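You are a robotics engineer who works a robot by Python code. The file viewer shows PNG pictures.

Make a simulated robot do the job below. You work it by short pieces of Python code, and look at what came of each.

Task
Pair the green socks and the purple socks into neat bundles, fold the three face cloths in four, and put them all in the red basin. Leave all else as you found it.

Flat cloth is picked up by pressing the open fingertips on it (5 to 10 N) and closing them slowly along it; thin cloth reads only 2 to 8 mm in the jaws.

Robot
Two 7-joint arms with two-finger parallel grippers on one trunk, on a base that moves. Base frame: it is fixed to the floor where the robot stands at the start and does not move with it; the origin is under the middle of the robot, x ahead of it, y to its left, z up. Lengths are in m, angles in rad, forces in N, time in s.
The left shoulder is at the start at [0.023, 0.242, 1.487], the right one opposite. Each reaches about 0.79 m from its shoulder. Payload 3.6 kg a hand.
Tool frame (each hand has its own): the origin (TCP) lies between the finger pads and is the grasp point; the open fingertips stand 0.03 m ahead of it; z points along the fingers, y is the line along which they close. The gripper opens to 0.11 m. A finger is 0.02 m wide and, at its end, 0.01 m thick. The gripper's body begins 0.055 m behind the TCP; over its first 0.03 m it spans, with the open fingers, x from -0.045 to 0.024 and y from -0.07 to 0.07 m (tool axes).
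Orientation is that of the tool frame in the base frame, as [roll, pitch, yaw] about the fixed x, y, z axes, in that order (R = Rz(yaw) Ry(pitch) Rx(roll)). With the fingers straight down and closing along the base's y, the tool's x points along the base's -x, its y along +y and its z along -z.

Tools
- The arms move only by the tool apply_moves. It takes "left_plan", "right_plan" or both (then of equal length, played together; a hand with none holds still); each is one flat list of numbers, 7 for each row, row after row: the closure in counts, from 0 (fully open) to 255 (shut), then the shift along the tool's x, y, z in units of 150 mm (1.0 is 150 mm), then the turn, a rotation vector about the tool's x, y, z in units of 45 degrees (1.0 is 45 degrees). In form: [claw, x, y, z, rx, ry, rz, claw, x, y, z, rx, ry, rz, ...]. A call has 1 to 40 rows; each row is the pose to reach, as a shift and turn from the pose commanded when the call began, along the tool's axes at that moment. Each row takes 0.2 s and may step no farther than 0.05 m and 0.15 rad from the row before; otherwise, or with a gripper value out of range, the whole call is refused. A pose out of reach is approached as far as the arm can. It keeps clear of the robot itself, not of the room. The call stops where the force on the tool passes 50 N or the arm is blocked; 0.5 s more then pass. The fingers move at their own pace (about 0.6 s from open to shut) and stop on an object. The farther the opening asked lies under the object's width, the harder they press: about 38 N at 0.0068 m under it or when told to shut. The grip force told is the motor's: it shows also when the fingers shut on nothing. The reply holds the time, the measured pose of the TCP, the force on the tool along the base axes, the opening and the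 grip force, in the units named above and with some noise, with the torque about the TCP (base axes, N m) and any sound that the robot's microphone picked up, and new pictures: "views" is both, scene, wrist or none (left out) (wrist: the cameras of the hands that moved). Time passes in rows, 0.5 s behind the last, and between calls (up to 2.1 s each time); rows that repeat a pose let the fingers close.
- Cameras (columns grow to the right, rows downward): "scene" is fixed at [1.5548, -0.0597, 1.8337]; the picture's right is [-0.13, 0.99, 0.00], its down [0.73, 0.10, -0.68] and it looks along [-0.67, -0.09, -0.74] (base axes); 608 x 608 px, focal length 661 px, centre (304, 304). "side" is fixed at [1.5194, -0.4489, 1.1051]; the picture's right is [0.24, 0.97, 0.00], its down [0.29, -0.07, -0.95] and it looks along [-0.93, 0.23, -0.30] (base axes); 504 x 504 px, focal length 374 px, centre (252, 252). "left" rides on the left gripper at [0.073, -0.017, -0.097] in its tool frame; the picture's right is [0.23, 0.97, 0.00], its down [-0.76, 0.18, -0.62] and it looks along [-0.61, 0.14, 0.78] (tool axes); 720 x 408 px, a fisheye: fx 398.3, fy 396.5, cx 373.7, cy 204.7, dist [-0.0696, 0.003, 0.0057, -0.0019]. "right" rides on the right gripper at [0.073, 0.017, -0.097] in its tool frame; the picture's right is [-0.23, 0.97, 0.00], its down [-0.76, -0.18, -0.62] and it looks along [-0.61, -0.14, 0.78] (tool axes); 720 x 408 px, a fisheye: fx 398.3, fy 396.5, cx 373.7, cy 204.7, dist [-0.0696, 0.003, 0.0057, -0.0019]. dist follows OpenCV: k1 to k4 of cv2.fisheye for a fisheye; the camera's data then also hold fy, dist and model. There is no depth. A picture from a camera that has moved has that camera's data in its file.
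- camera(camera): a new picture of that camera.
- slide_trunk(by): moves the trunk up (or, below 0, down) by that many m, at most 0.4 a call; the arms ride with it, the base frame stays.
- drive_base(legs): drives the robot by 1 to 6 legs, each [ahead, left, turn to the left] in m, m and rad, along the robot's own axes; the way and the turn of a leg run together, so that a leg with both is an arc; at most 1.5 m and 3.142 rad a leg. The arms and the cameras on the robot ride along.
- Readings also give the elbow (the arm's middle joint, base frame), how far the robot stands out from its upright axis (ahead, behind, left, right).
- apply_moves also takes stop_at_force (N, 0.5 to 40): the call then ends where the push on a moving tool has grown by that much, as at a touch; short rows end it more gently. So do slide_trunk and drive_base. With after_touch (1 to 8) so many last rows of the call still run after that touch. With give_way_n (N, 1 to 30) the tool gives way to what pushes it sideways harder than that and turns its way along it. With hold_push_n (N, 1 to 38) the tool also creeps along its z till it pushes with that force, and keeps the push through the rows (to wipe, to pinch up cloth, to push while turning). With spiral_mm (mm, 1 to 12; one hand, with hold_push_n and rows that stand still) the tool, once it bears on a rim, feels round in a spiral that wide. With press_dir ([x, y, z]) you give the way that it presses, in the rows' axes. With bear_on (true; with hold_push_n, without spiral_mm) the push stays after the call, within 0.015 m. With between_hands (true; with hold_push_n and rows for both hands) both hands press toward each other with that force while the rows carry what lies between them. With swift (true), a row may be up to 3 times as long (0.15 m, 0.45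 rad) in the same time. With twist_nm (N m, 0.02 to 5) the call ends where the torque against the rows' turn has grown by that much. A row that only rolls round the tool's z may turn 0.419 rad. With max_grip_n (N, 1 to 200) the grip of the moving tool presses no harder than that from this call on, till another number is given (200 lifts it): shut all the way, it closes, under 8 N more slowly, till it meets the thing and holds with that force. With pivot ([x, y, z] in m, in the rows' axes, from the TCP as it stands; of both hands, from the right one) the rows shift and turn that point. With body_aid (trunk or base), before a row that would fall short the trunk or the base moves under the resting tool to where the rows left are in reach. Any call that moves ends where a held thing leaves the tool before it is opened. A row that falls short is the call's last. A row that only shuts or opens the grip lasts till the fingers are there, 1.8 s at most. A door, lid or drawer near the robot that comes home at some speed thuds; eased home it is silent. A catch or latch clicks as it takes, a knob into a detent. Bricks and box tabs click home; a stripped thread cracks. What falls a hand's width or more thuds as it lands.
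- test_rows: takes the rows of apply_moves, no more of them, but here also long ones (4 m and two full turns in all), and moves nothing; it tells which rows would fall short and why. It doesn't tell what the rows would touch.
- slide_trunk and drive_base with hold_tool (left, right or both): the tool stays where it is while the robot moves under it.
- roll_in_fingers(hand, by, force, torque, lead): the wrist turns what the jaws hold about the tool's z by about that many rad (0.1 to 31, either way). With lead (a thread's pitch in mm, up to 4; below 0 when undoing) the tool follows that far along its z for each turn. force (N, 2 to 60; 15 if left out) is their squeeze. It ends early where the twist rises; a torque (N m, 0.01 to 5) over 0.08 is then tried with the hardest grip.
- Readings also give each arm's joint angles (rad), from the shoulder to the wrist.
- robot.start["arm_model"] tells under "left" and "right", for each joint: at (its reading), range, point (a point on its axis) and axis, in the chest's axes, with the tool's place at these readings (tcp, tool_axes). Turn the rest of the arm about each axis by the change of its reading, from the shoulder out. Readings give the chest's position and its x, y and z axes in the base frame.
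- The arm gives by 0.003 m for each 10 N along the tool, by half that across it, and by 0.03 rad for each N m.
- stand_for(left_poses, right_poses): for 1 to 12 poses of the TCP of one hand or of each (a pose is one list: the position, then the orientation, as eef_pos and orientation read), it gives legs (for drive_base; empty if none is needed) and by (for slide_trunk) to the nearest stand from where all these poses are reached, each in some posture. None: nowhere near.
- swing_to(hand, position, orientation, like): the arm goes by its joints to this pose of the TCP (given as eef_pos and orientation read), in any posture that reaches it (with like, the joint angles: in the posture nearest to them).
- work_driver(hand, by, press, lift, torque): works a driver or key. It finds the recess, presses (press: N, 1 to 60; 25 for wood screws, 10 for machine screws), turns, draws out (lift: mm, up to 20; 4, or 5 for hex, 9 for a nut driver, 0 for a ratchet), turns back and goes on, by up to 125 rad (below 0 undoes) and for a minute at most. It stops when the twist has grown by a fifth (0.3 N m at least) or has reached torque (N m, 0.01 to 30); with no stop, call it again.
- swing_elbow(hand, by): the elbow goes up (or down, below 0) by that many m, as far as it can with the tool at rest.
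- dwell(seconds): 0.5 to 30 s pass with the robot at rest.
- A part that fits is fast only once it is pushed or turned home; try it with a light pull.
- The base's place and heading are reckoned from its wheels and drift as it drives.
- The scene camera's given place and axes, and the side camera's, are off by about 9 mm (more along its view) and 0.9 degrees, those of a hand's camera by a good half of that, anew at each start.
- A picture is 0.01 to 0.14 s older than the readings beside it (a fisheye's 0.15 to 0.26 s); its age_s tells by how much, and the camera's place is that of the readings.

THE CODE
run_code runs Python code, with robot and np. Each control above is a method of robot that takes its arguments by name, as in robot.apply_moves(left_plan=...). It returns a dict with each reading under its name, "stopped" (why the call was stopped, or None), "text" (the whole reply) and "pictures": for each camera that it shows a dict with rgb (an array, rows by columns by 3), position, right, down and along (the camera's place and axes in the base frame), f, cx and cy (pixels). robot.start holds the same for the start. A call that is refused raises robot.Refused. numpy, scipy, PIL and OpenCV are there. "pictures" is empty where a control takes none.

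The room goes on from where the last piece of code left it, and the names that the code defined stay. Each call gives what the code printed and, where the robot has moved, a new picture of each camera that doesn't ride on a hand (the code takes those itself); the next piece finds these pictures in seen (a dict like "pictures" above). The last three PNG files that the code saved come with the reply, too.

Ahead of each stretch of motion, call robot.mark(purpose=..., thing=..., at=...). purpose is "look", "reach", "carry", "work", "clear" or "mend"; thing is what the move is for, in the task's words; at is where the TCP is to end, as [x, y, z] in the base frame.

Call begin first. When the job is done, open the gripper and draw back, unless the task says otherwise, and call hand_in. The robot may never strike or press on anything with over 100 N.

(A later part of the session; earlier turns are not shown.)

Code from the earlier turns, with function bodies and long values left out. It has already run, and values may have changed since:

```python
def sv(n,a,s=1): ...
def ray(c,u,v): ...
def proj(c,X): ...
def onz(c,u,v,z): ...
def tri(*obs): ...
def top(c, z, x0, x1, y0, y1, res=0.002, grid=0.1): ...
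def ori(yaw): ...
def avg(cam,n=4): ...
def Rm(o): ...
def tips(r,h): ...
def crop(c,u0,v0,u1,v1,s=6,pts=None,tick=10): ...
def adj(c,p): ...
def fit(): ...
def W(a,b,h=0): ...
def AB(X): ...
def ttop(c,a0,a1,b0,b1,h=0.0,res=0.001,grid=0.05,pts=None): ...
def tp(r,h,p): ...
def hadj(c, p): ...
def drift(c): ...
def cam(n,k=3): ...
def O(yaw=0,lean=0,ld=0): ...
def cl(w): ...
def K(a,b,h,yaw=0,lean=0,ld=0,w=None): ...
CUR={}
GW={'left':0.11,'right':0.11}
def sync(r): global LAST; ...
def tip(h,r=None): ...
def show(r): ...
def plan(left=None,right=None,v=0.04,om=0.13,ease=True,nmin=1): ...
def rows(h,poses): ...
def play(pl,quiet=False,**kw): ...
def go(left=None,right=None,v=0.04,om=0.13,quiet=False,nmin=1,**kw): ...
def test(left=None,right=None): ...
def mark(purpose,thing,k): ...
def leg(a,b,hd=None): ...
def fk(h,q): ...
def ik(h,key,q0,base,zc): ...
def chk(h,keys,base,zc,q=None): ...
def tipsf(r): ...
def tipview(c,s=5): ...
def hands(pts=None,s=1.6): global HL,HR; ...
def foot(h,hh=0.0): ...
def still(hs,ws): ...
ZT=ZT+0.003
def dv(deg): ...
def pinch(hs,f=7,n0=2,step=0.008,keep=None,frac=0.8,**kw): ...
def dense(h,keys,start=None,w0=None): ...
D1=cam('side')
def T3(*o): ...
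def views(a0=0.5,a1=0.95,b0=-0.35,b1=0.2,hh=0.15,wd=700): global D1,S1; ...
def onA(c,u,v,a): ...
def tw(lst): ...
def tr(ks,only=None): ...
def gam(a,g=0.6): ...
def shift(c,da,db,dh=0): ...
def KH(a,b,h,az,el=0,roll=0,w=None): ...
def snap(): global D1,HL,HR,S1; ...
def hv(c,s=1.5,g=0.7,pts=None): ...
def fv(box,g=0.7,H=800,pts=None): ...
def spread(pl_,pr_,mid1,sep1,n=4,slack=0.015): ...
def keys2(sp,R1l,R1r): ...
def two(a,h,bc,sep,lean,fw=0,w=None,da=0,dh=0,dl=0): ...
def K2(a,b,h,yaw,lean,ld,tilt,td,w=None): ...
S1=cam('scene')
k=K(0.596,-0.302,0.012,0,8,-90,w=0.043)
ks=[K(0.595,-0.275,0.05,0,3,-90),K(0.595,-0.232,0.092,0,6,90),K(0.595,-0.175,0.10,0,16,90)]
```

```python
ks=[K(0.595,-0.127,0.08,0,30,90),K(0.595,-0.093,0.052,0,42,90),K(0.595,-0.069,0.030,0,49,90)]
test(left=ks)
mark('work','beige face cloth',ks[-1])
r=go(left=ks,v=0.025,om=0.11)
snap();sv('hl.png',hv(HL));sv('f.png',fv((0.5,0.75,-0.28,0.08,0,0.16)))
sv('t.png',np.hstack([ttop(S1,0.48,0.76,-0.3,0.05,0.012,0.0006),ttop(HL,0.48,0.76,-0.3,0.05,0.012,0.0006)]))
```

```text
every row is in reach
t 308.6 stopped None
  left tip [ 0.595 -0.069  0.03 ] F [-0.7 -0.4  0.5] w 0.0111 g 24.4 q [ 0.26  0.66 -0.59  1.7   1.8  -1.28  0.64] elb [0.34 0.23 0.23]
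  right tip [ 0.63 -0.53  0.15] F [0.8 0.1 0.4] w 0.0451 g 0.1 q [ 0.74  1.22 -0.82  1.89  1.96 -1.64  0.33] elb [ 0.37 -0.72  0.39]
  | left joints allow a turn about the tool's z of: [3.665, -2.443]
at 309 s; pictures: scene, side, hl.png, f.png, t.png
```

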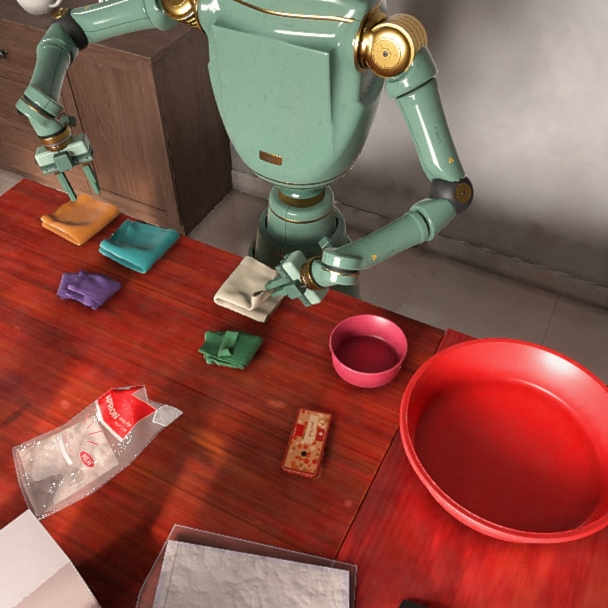

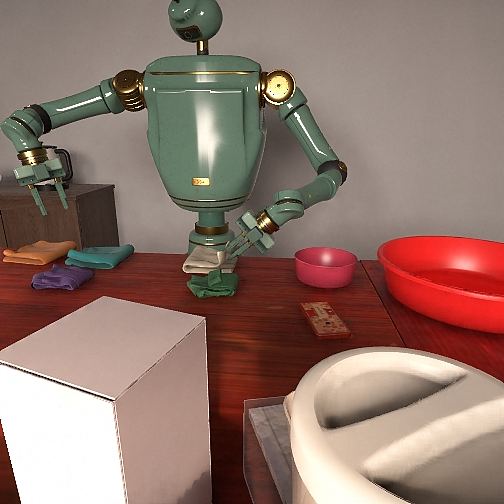

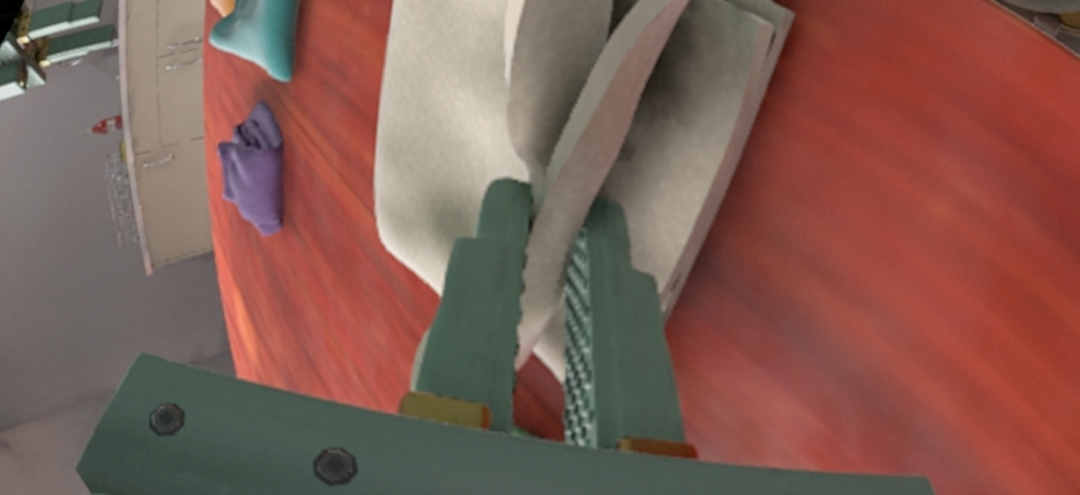

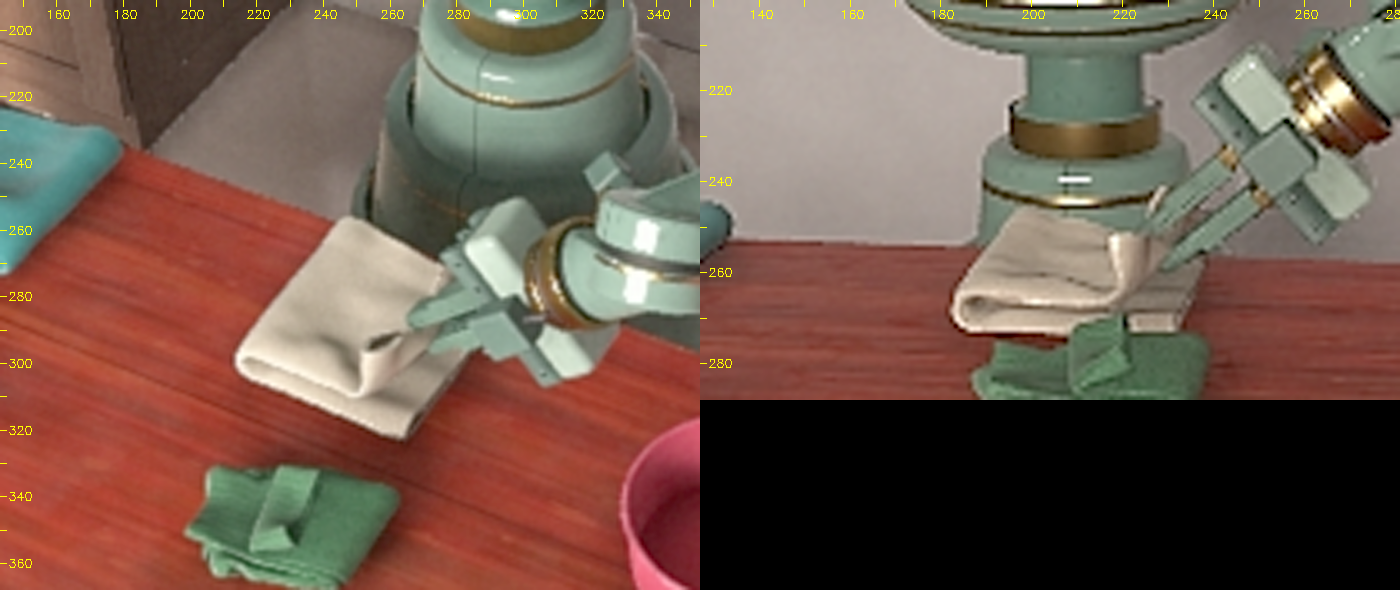

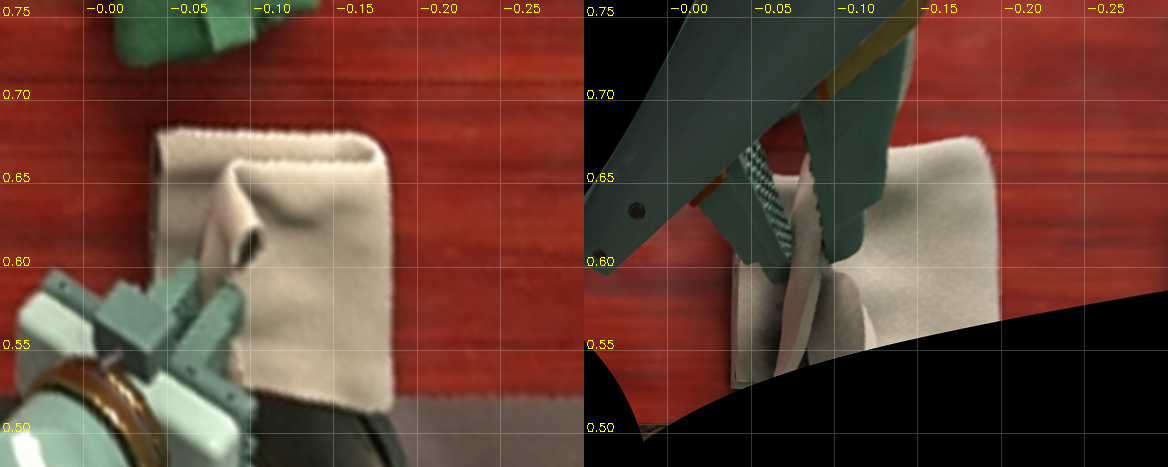

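```python
ks=[K(0.595,-0.067,0.031,0,49,90,w=0.026)]
mark('clear','beige face cloth',K(0.595,-0.03,0.09,0,40,90))
r=go(left=ks,v=0.02,nmin=2,quiet=True)
ks=[K(0.595,-0.048,0.030,0,47,90,w=0.026),K(0.595,-0.026,0.028,0,43,90,w=0.026),K(0.595,-0.018,0.05,0,40,90,w=0.028),K(0.595,-0.035,0.10,0,40,90,w=0.04)]
r=go(left=ks,v=0.018,om=0.11)
snap();sv('hl.png',hv(HL));sv('f.png',fv((0.5,0.75,-0.28,0.08,0,0.16)))
sv('t.png',np.hstack([ttop(S1,0.48,0.76,-0.3,0.05,0.012,0.0006),ttop(HL,0.48,0.76,-0.3,0.05,0.012,0.0006)]))
```

```text
t 312.7 stopped None
  left tip [ 0.595 -0.035  0.1  ] F [-0.4 -0.3 -0.2] w 0.0411 g 0.1 q [ 0.37  0.86 -0.62  1.97  1.78 -1.38  0.99] elb [0.36 0.28 0.28]
  right tip [ 0.63 -0.53  0.15] F [0.7 0.2 0.3] w 0.0451 g 0.1 q [ 0.74  1.22 -0.82  1.89  1.96 -1.64  0.33] elb [ 0.37 -0.72  0.39]
  | left joints allow a turn about the tool's z of: [4.014, -2.094]
at 313 s; pictures: scene, side, hl.png, f.png, t.png
```

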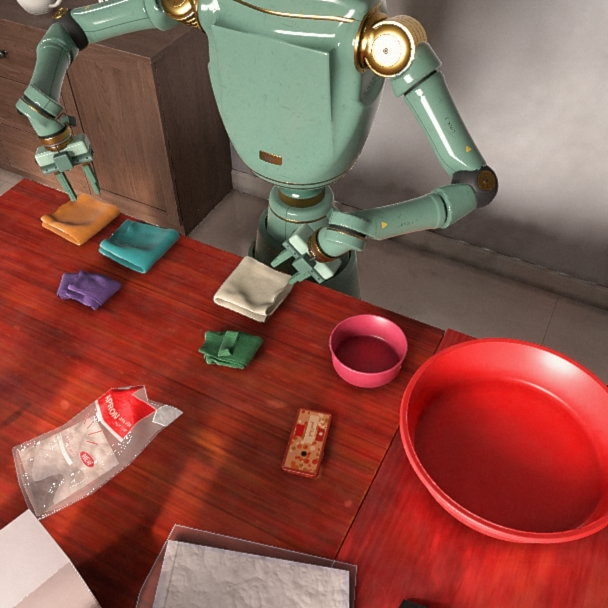

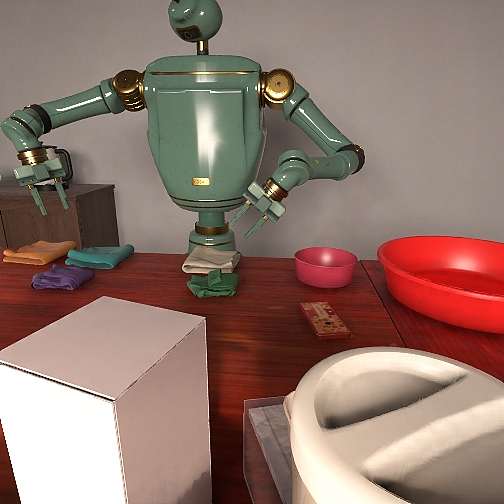

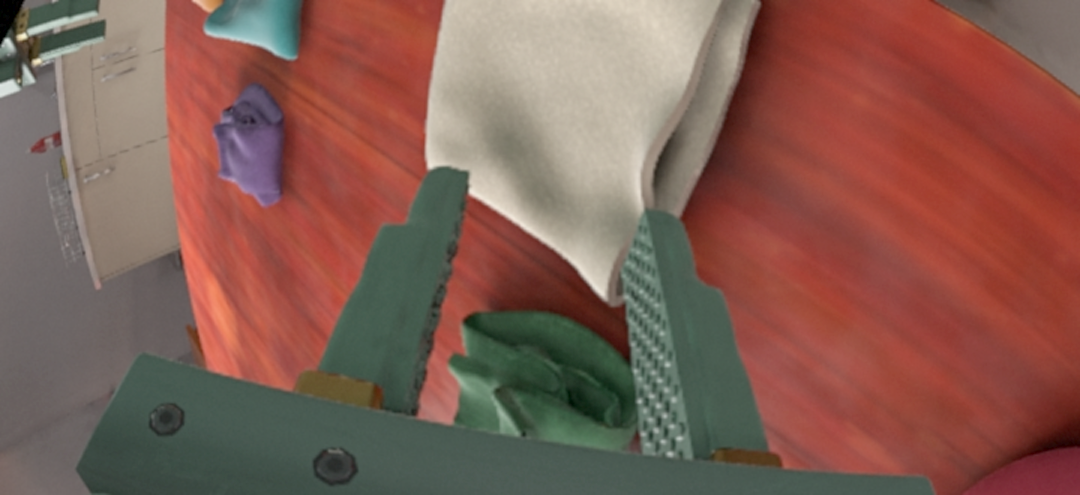

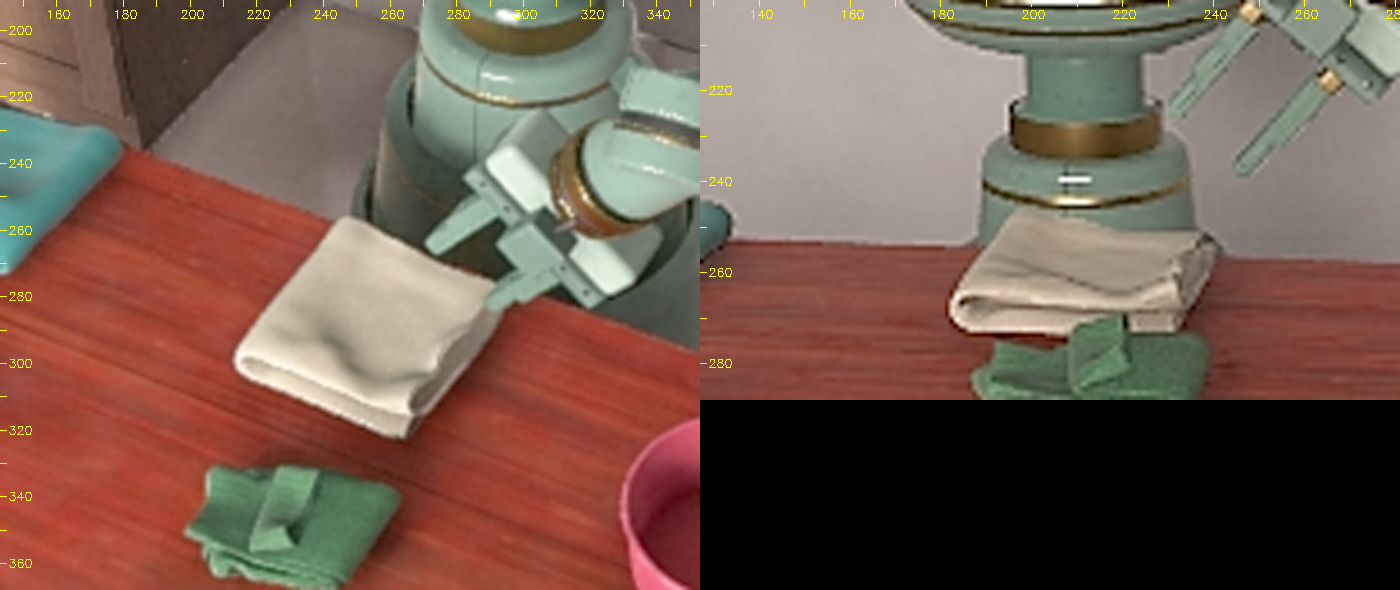

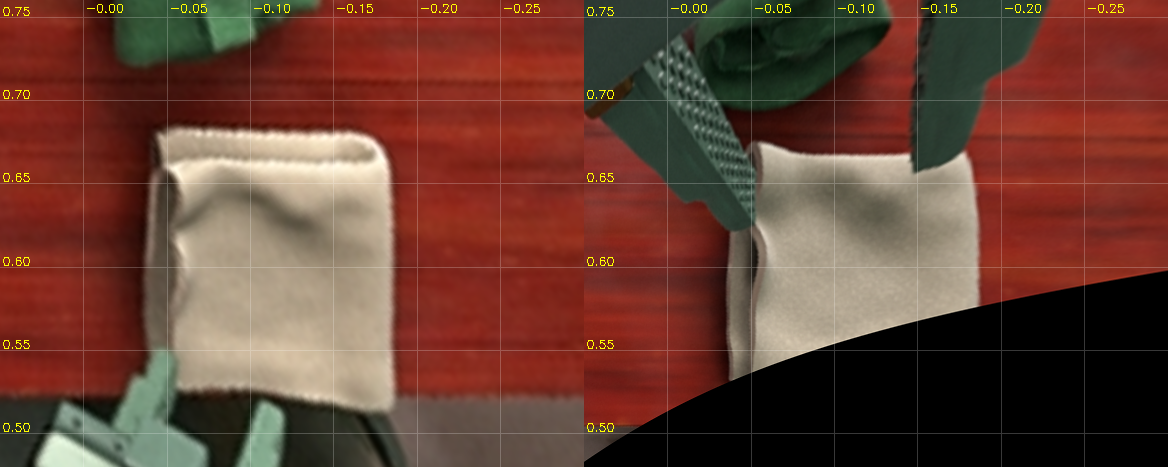

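```python
S1=cam('scene',3);D1=cam('side',3)
sv('b1.png',gam(crop(S1,380,320,608,560,4),0.7))
sv('b2.png',gam(crop(D1,360,220,504,345,6),0.7))
sv('f.png',fv((0.48,0.84,-0.74,-0.33,0,0.05),g=0.8))
```

```text
at 313 s; pictures: b1.png, b2.png, f.png
```

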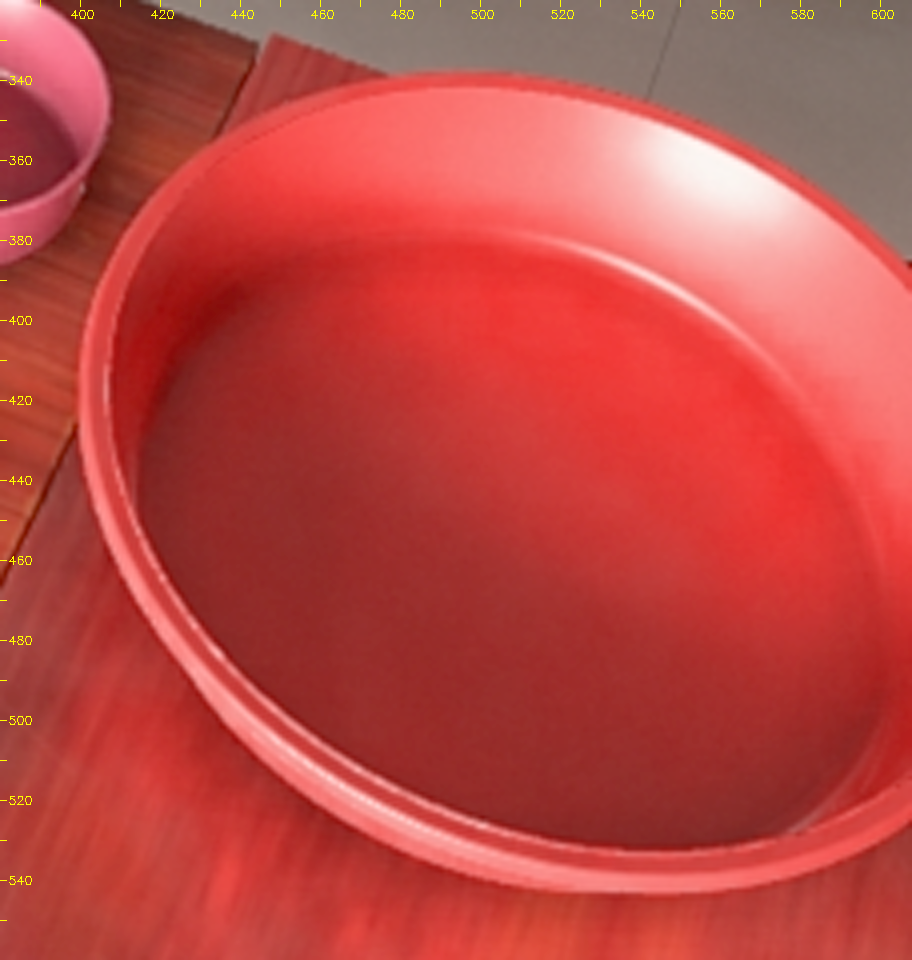

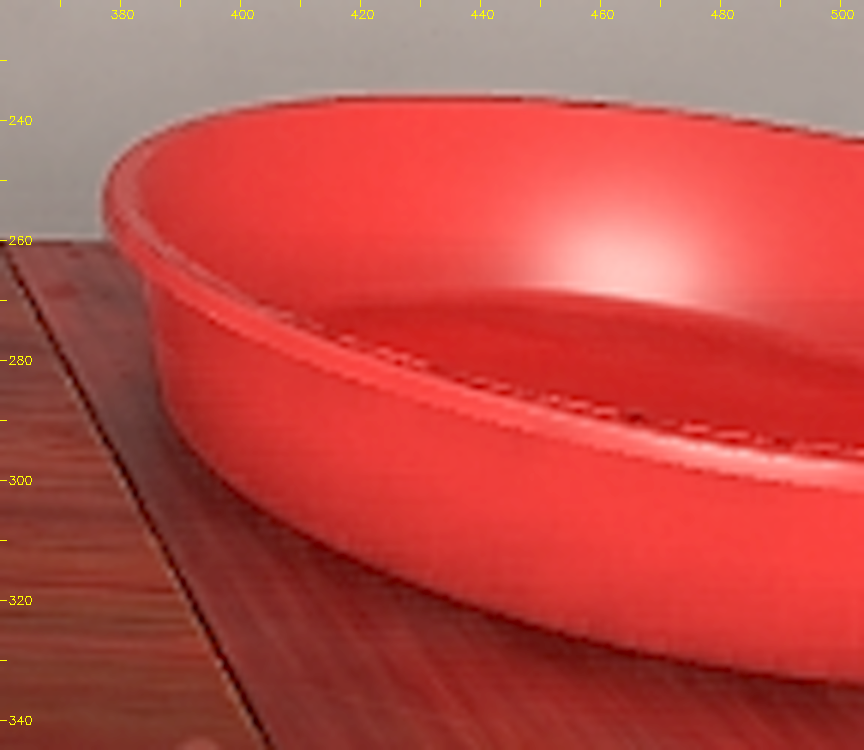

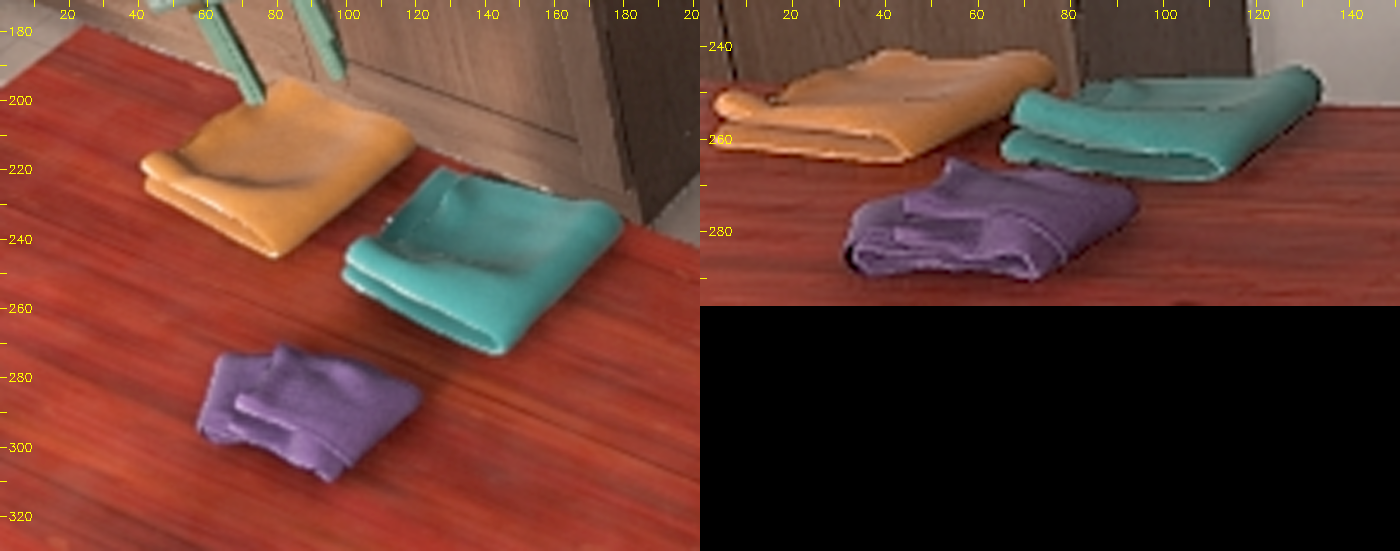

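```python
from scipy.optimize import least_squares
ps=np.array([(107,380),(128,265),(225,155),(470,86),(640,113),(800,190),(135,510),(215,650),(360,772),(480,824),(650,851),(800,830)])/4+[380,320]
pd=np.array([(137,195),(200,128),(420,99),(600,106),(800,133),(180,255),(270,307),(420,362),(600,412),(800,447)])/6+[360,220]
def circ(c,P,h): return np.array([AB(onz(c,u,v,ZT+h))[:2] for u,v in P])
def res(x):
    out=[]
    for c,P,w in((S1,ps,1),(D1,pd,0.4)):
        q=circ(c,P,x[3]);out+=list(w*(np.linalg.norm(q-x[:2],axis=1)-x[2]))
    return out
s=least_squares(res,[0.75,0.51,0.2,0.1]);print(s.x.round(3),np.round(s.fun,3))
pf=np.array([(137,480),(165,390),(240,295),(360,245),(480,238),(600,265),(720,335),(820,440),(870,560),(882,680),(850,770),(800,822)])/4+[380,320]
for h in(0.003,0.01,0.02):
    q=circ(S1,pf,h);s2=least_squares(lambda x:np.linalg.norm(q-x[:2],axis=1)-x[2],[0.75,0.5,0.15]);print(h,s2.x.round(3),np.round(s2.fun,3))
sv('t.png',gam(ttop(S1,0.5,1.0,0.25,0.76,0.004,0.0006),0.7))
sv('t2.png',np.hstack([ttop(S1,0.48,0.85,-0.74,-0.32,0.012,0.0006),ttop(cam('right',2),0.48,0.85,-0.74,-0.32,0.012,0.0006)]))
```

```text
[0.748 0.513 0.195 0.087] [-0.     0.002  0.    -0.001  0.     0.001 -0.002  0.     0.001  0.
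 -0.001 -0.001 -0.002 -0.001 -0.     0.001  0.001 -0.001 -0.    -0.
  0.001  0.002]
0.003 [0.754 0.513 0.169] [ 0.    -0.002  0.    -0.     0.001  0.002  0.    -0.001 -0.003  0.
  0.002  0.001]
0.01 [0.759 0.512 0.168] [ 0.    -0.002  0.    -0.     0.001  0.002  0.    -0.001 -0.003  0.
  0.002  0.001]
0.02 [0.765 0.512 0.167] [ 0.    -0.002  0.    -0.     0.001  0.002  0.    -0.001 -0.003  0.
  0.002  0.001]
at 313 s; pictures: t.png, t2.png
```

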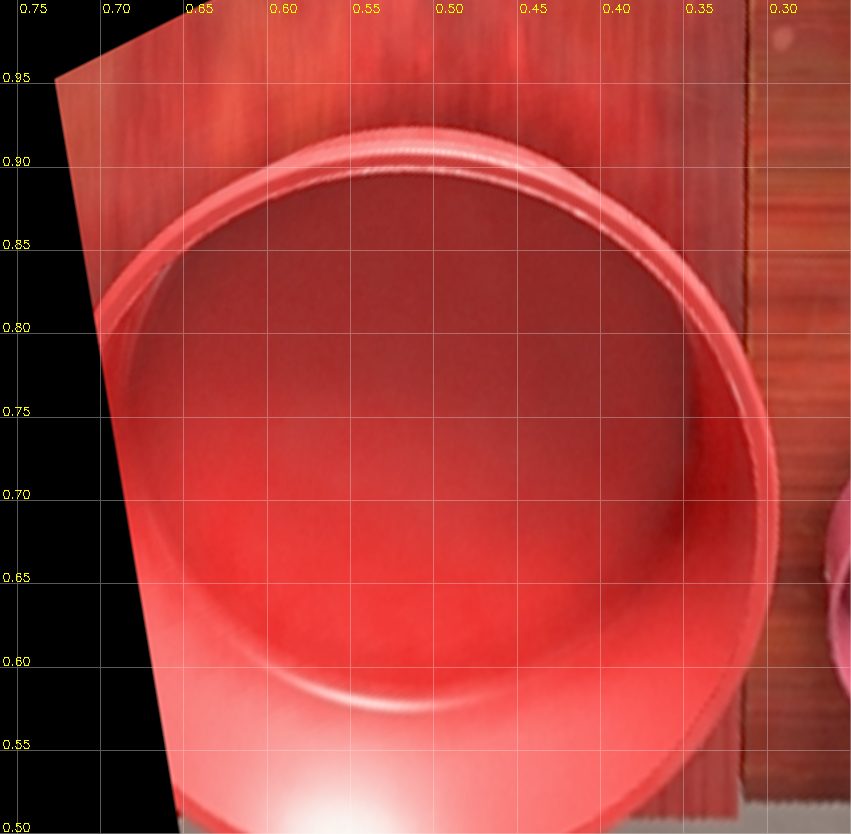

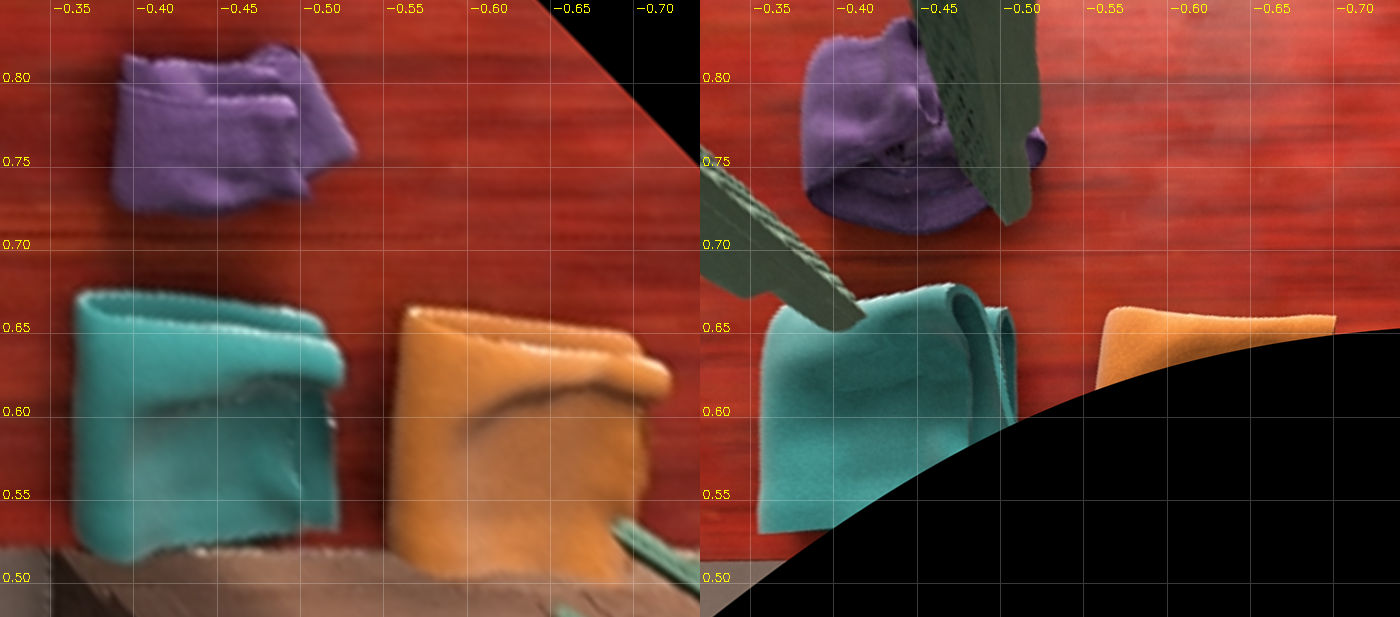

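```python
BC=np.array([0.748,0.513])
ks=[K(0.594,-0.22,0.095,0,26,90,w=0.046),K(0.594,-0.345,0.075,0,15,90,w=0.048),K(0.594,-0.368,0.052,0,14,90,w=0.048)]
test(left=ks)
mark('reach','teal face cloth',K(0.594,-0.37,0.005,0,14,90))
r=go(left=ks,v=0.04)
snap();sv('hl.png',hv(HL,pts=foot('left',0.012)));sv('f.png',fv((0.5,0.72,-0.56,-0.27,0,0.12)))
sv('t.png',np.hstack([ttop(S1,0.48,0.76,-0.56,-0.25,0.012,0.0006),ttop(HL,0.48,0.76,-0.56,-0.25,0.012,0.0006)]))
```

```text
every row is in reach
t 315.3 stopped None
  left tip [ 0.593 -0.368  0.053] F [-0.3 -0.4  0.3] w 0.047 g 0.0 q [ 0.82 -0.24 -1.22  1.22  1.19 -1.74  1.76] elb [ 0.48 -0.05  0.26]
  right tip [ 0.63 -0.53  0.15] F [0.7 0.2 0.3] w 0.0451 g 0.1 q [ 0.74  1.22 -0.82  1.9   1.97 -1.65  0.34] elb [ 0.37 -0.72  0.39]
  | left joints allow a turn about the tool's z of: [4.712, -0.873]
at 315 s; pictures: scene, side, hl.png, f.png, t.png
```

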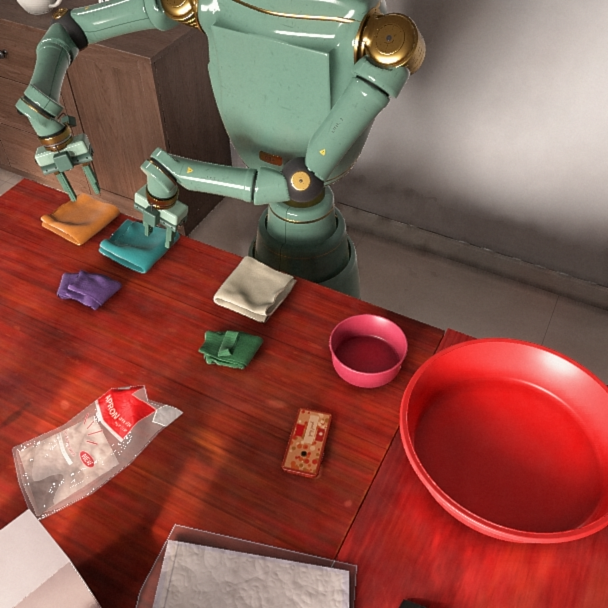

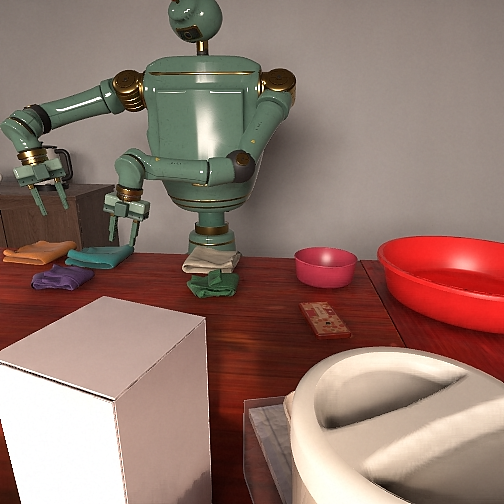

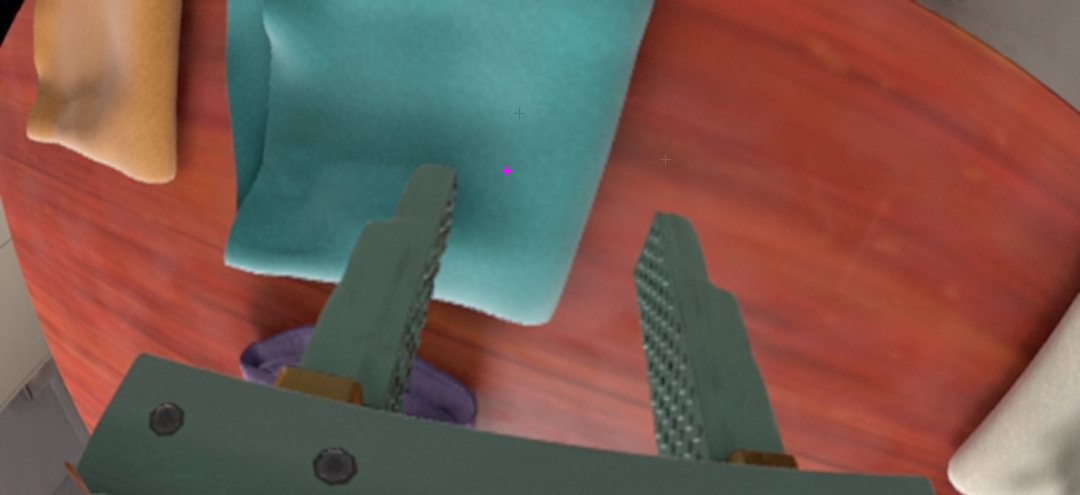

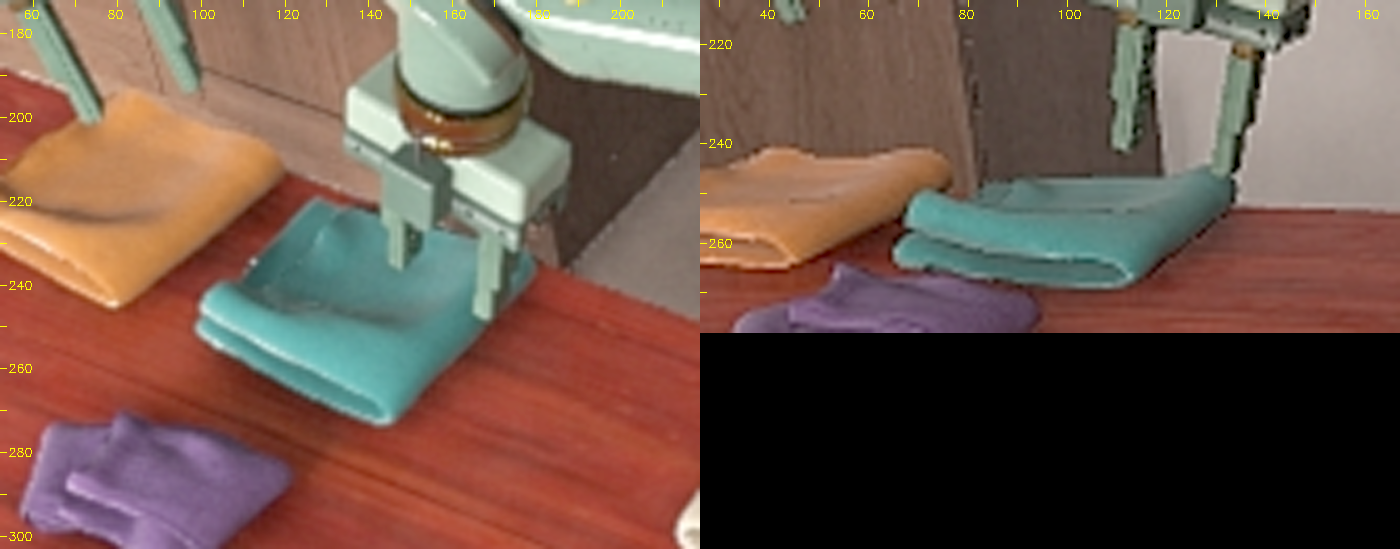

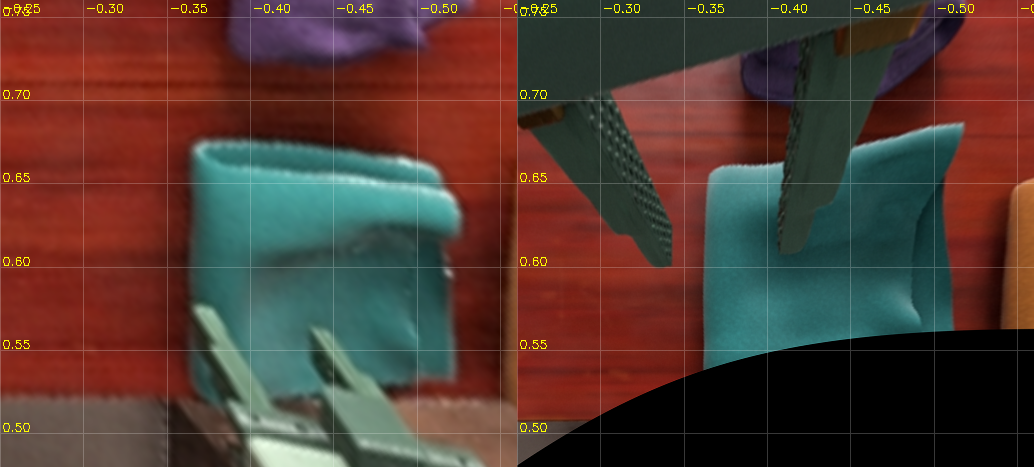

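```python
def scoopK(a,b,yaw,ld,w,h0=0.0,hin=0.0105,wmin=0.016,up=0.0):
    """(a,b): the inner finger's inner corner; ld: direction toward the outer finger"""
    wa=max(w,wmin);L=np.arcsin(hin/(wa+0.01));d=np.array([np.cos(np.radians(ld)),np.sin(np.radians(ld))])*wa/2*np.cos(L)
    return K(a+d[0],b+d[1],h0+hin-wa/2*np.sin(L)+up,yaw,np.degrees(L),ld,w=w)
def scoop(hand,a,b,yaw,ld,w0,h0=0.0,f=6,**kw):
    k0=scoopK(a,b,yaw,ld,w0,h0);off=CUR[hand][0]-k0[0]
    n=int(np.ceil(w0/0.007));ws=[w0]*3+[w0*(1-(i+1)/n) for i in range(n)]+[0.0]
    pl=[]
    for w in ws:
        k=scoopK(a,b,yaw,ld,w,h0);pl.append((k[0]+off,k[1],w))
    return play({hand:pl},hold_push_n=f,**kw)
k=scoopK(0.594,-0.399,0,90,0.048,up=0.002)
r=go(left=[k],v=0.022)
r=scoop('left',0.594,-0.399,0,90,0.048,max_grip_n=25)
snap();sv('hl.png',hv(HL));sv('f.png',fv((0.5,0.72,-0.56,-0.27,0,0.12)))
```

```text
t 316.8 stopped None
  left tip [ 0.593 -0.375  0.008] F [ 0.1 -0.3  1.5] w 0.047 g 0.0 q [ 0.93 -0.3  -1.46  0.97  1.27 -1.49  1.71] elb [ 0.49 -0.07  0.28]
  right tip [ 0.63 -0.53  0.15] F [0.8 0.1 0.4] w 0.0451 g 0.0 q [ 0.74  1.22 -0.82  1.9   1.97 -1.64  0.34] elb [ 0.37 -0.72  0.39]
  | left joints allow a turn about the tool's z of: [4.712, -1.222]
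t 319.3 stopped None
  left tip [ 0.594 -0.393  0.007] F [0.6 1.5 5.4] w 0.0107 g 23.9 q [ 0.86 -0.2  -1.42  1.08  1.19 -1.24  1.57] elb [ 0.49 -0.04  0.27]
  right tip [ 0.63 -0.53  0.15] F [0.7 0.2 0.4] w 0.0451 g 0.1 q [ 0.74  1.22 -0.82  1.9   1.97 -1.64  0.34] elb [ 0.37 -0.72  0.39]
  | left joints allow a turn about the tool's z of: [4.538, -1.396]
at 319 s; pictures: scene, side, hl.png, f.png
```

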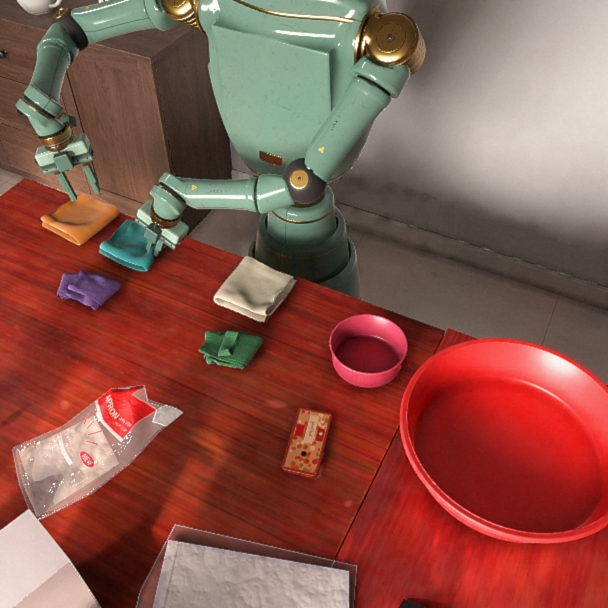

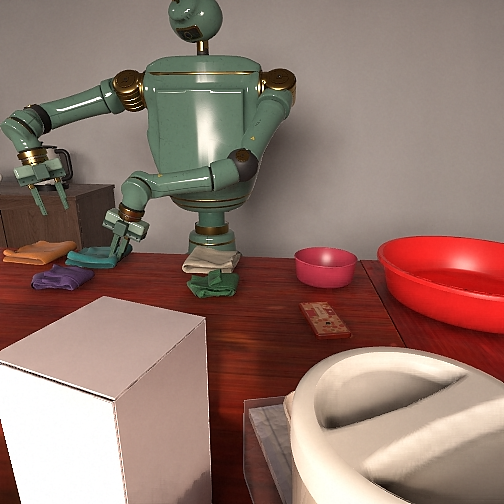

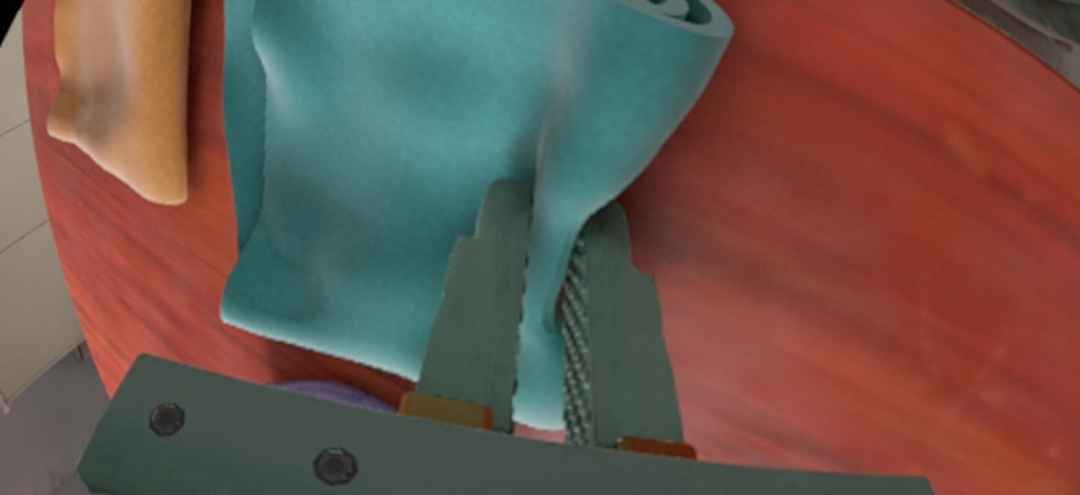

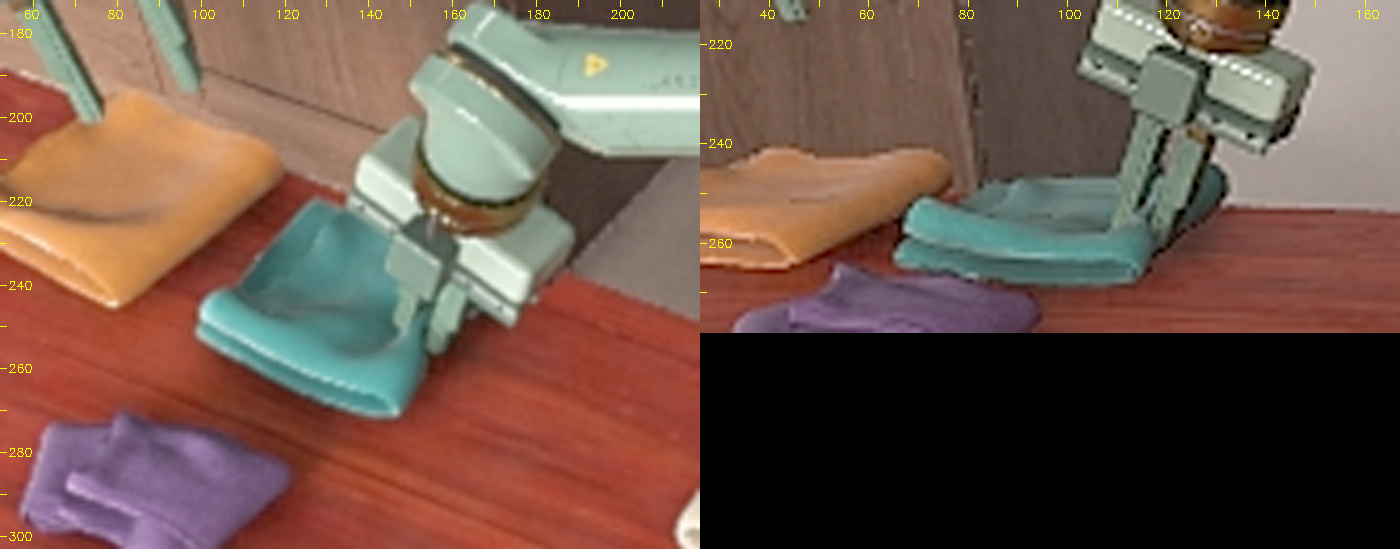

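```python
print(tip('left'),GW)
ks=[K(0.594,-0.395,0.05,0,28,90),K(0.596,-0.385,0.12,0,34,90),K(0.60,-0.34,0.18,0,38,90)]
test(left=ks)
mark('carry','teal face cloth',W(0.755,0.48,0.025))
r=go(left=ks,v=0.03)
snap();sv('hl.png',hv(HL));sv('f.png',fv((0.5,0.72,-0.56,-0.22,0,0.25)))
```

```text
[ 0.594  -0.393   0.0069] {'left': 0.0, 'right': 0.045}
every row is in reach
t 321.4 stopped None
  left tip [ 0.6   -0.34   0.178] F [-0.7 -0.5 -0.6] w 0.0096 g 22.5 q [ 0.99  0.14 -1.23  1.76  1.43 -1.44  1.81] elb [0.53 0.07 0.29]
  right tip [ 0.63 -0.53  0.15] F [0.8 0.1 0.4] w 0.0451 g 0.1 q [ 0.74  1.22 -0.82  1.9   1.97 -1.64  0.34] elb [ 0.37 -0.72  0.39]
  | left joints allow a turn about the tool's z of: [4.887, -1.222]
at 323 s; pictures: scene, side, hl.png, f.png
```

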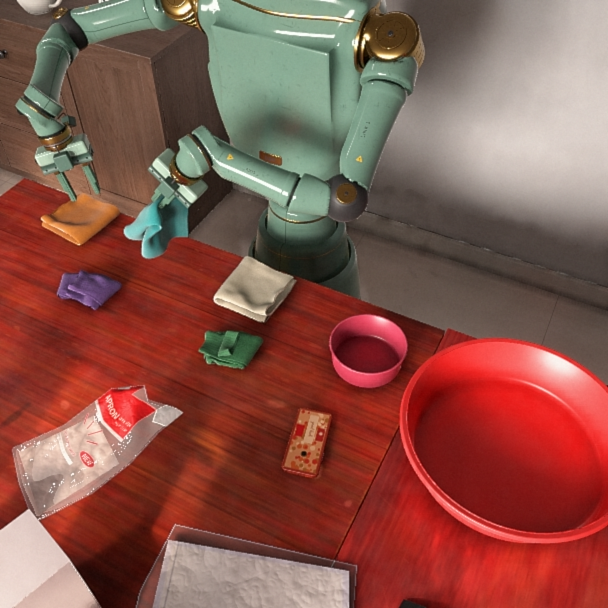

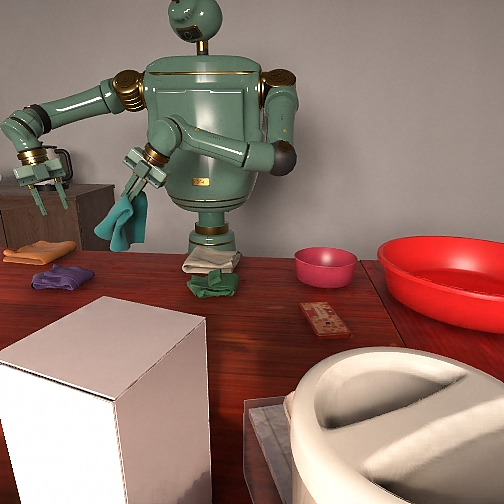

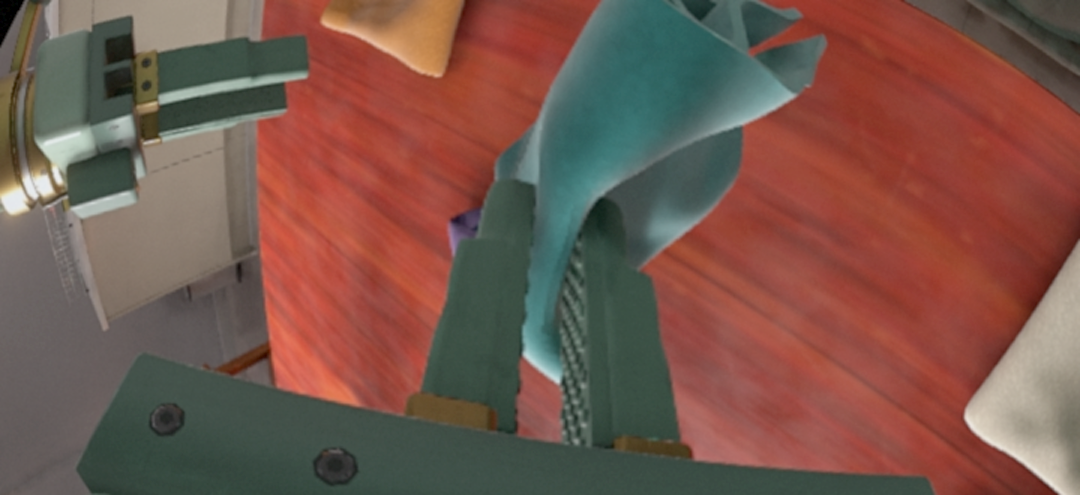

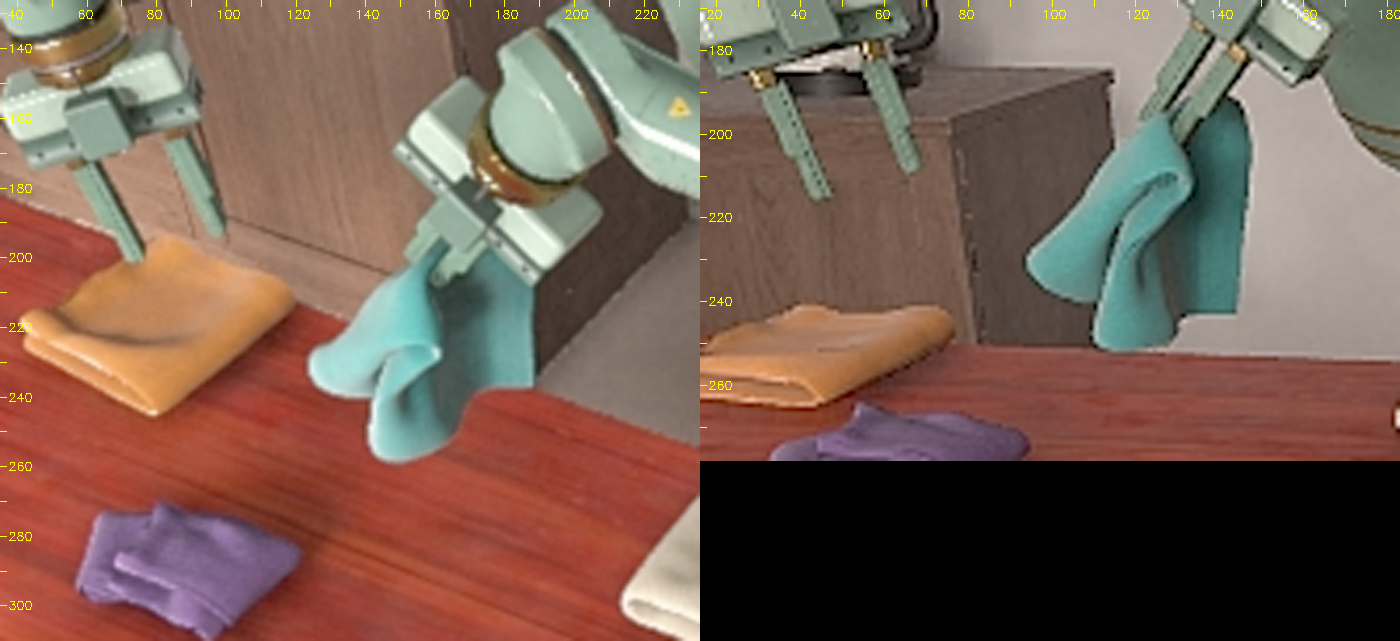

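```python
ks=[K(0.67,-0.26,0.22,0,36,90),K(0.757,-0.175,0.232,0,34,90)]
test(left=ks)
r=go(left=ks,v=0.035,quiet=True)
print(leg(0.225,0.27))
r=robot.drive_base(legs=[leg(0.225,0.27)]);sync(r);show(r);print(r['robot x, y, heading'])
snap();sv('hl.png',hv(HL));sv('f.png',fv((0.55,0.95,0.1,0.6,0,0.3)));sv('hr.png',hv(HR))
```

```text
every row is in reach
[0.006524087693930786, 0.4551622014631416, -0.00025716139288400885]
t 328.2 stopped None
  left tip [0.766 0.281 0.232] F [-0.1 -0.3  0.2] w 0.0096 g 22.7 q [ 1.21  0.39 -1.03  1.44  1.94 -1.61  1.35] elb [0.56 0.6  0.36]
  right tip [ 0.64  -0.074  0.15 ] F [1.  0.3 0.5] w 0.0451 g 0.1 q [ 0.74  1.22 -0.82  1.9   1.97 -1.64  0.34] elb [ 0.38 -0.26  0.39]
[0.3039, 0.1768, -0.338]
at 331 s; pictures: scene, side, hl.png, f.png, hr.png
```

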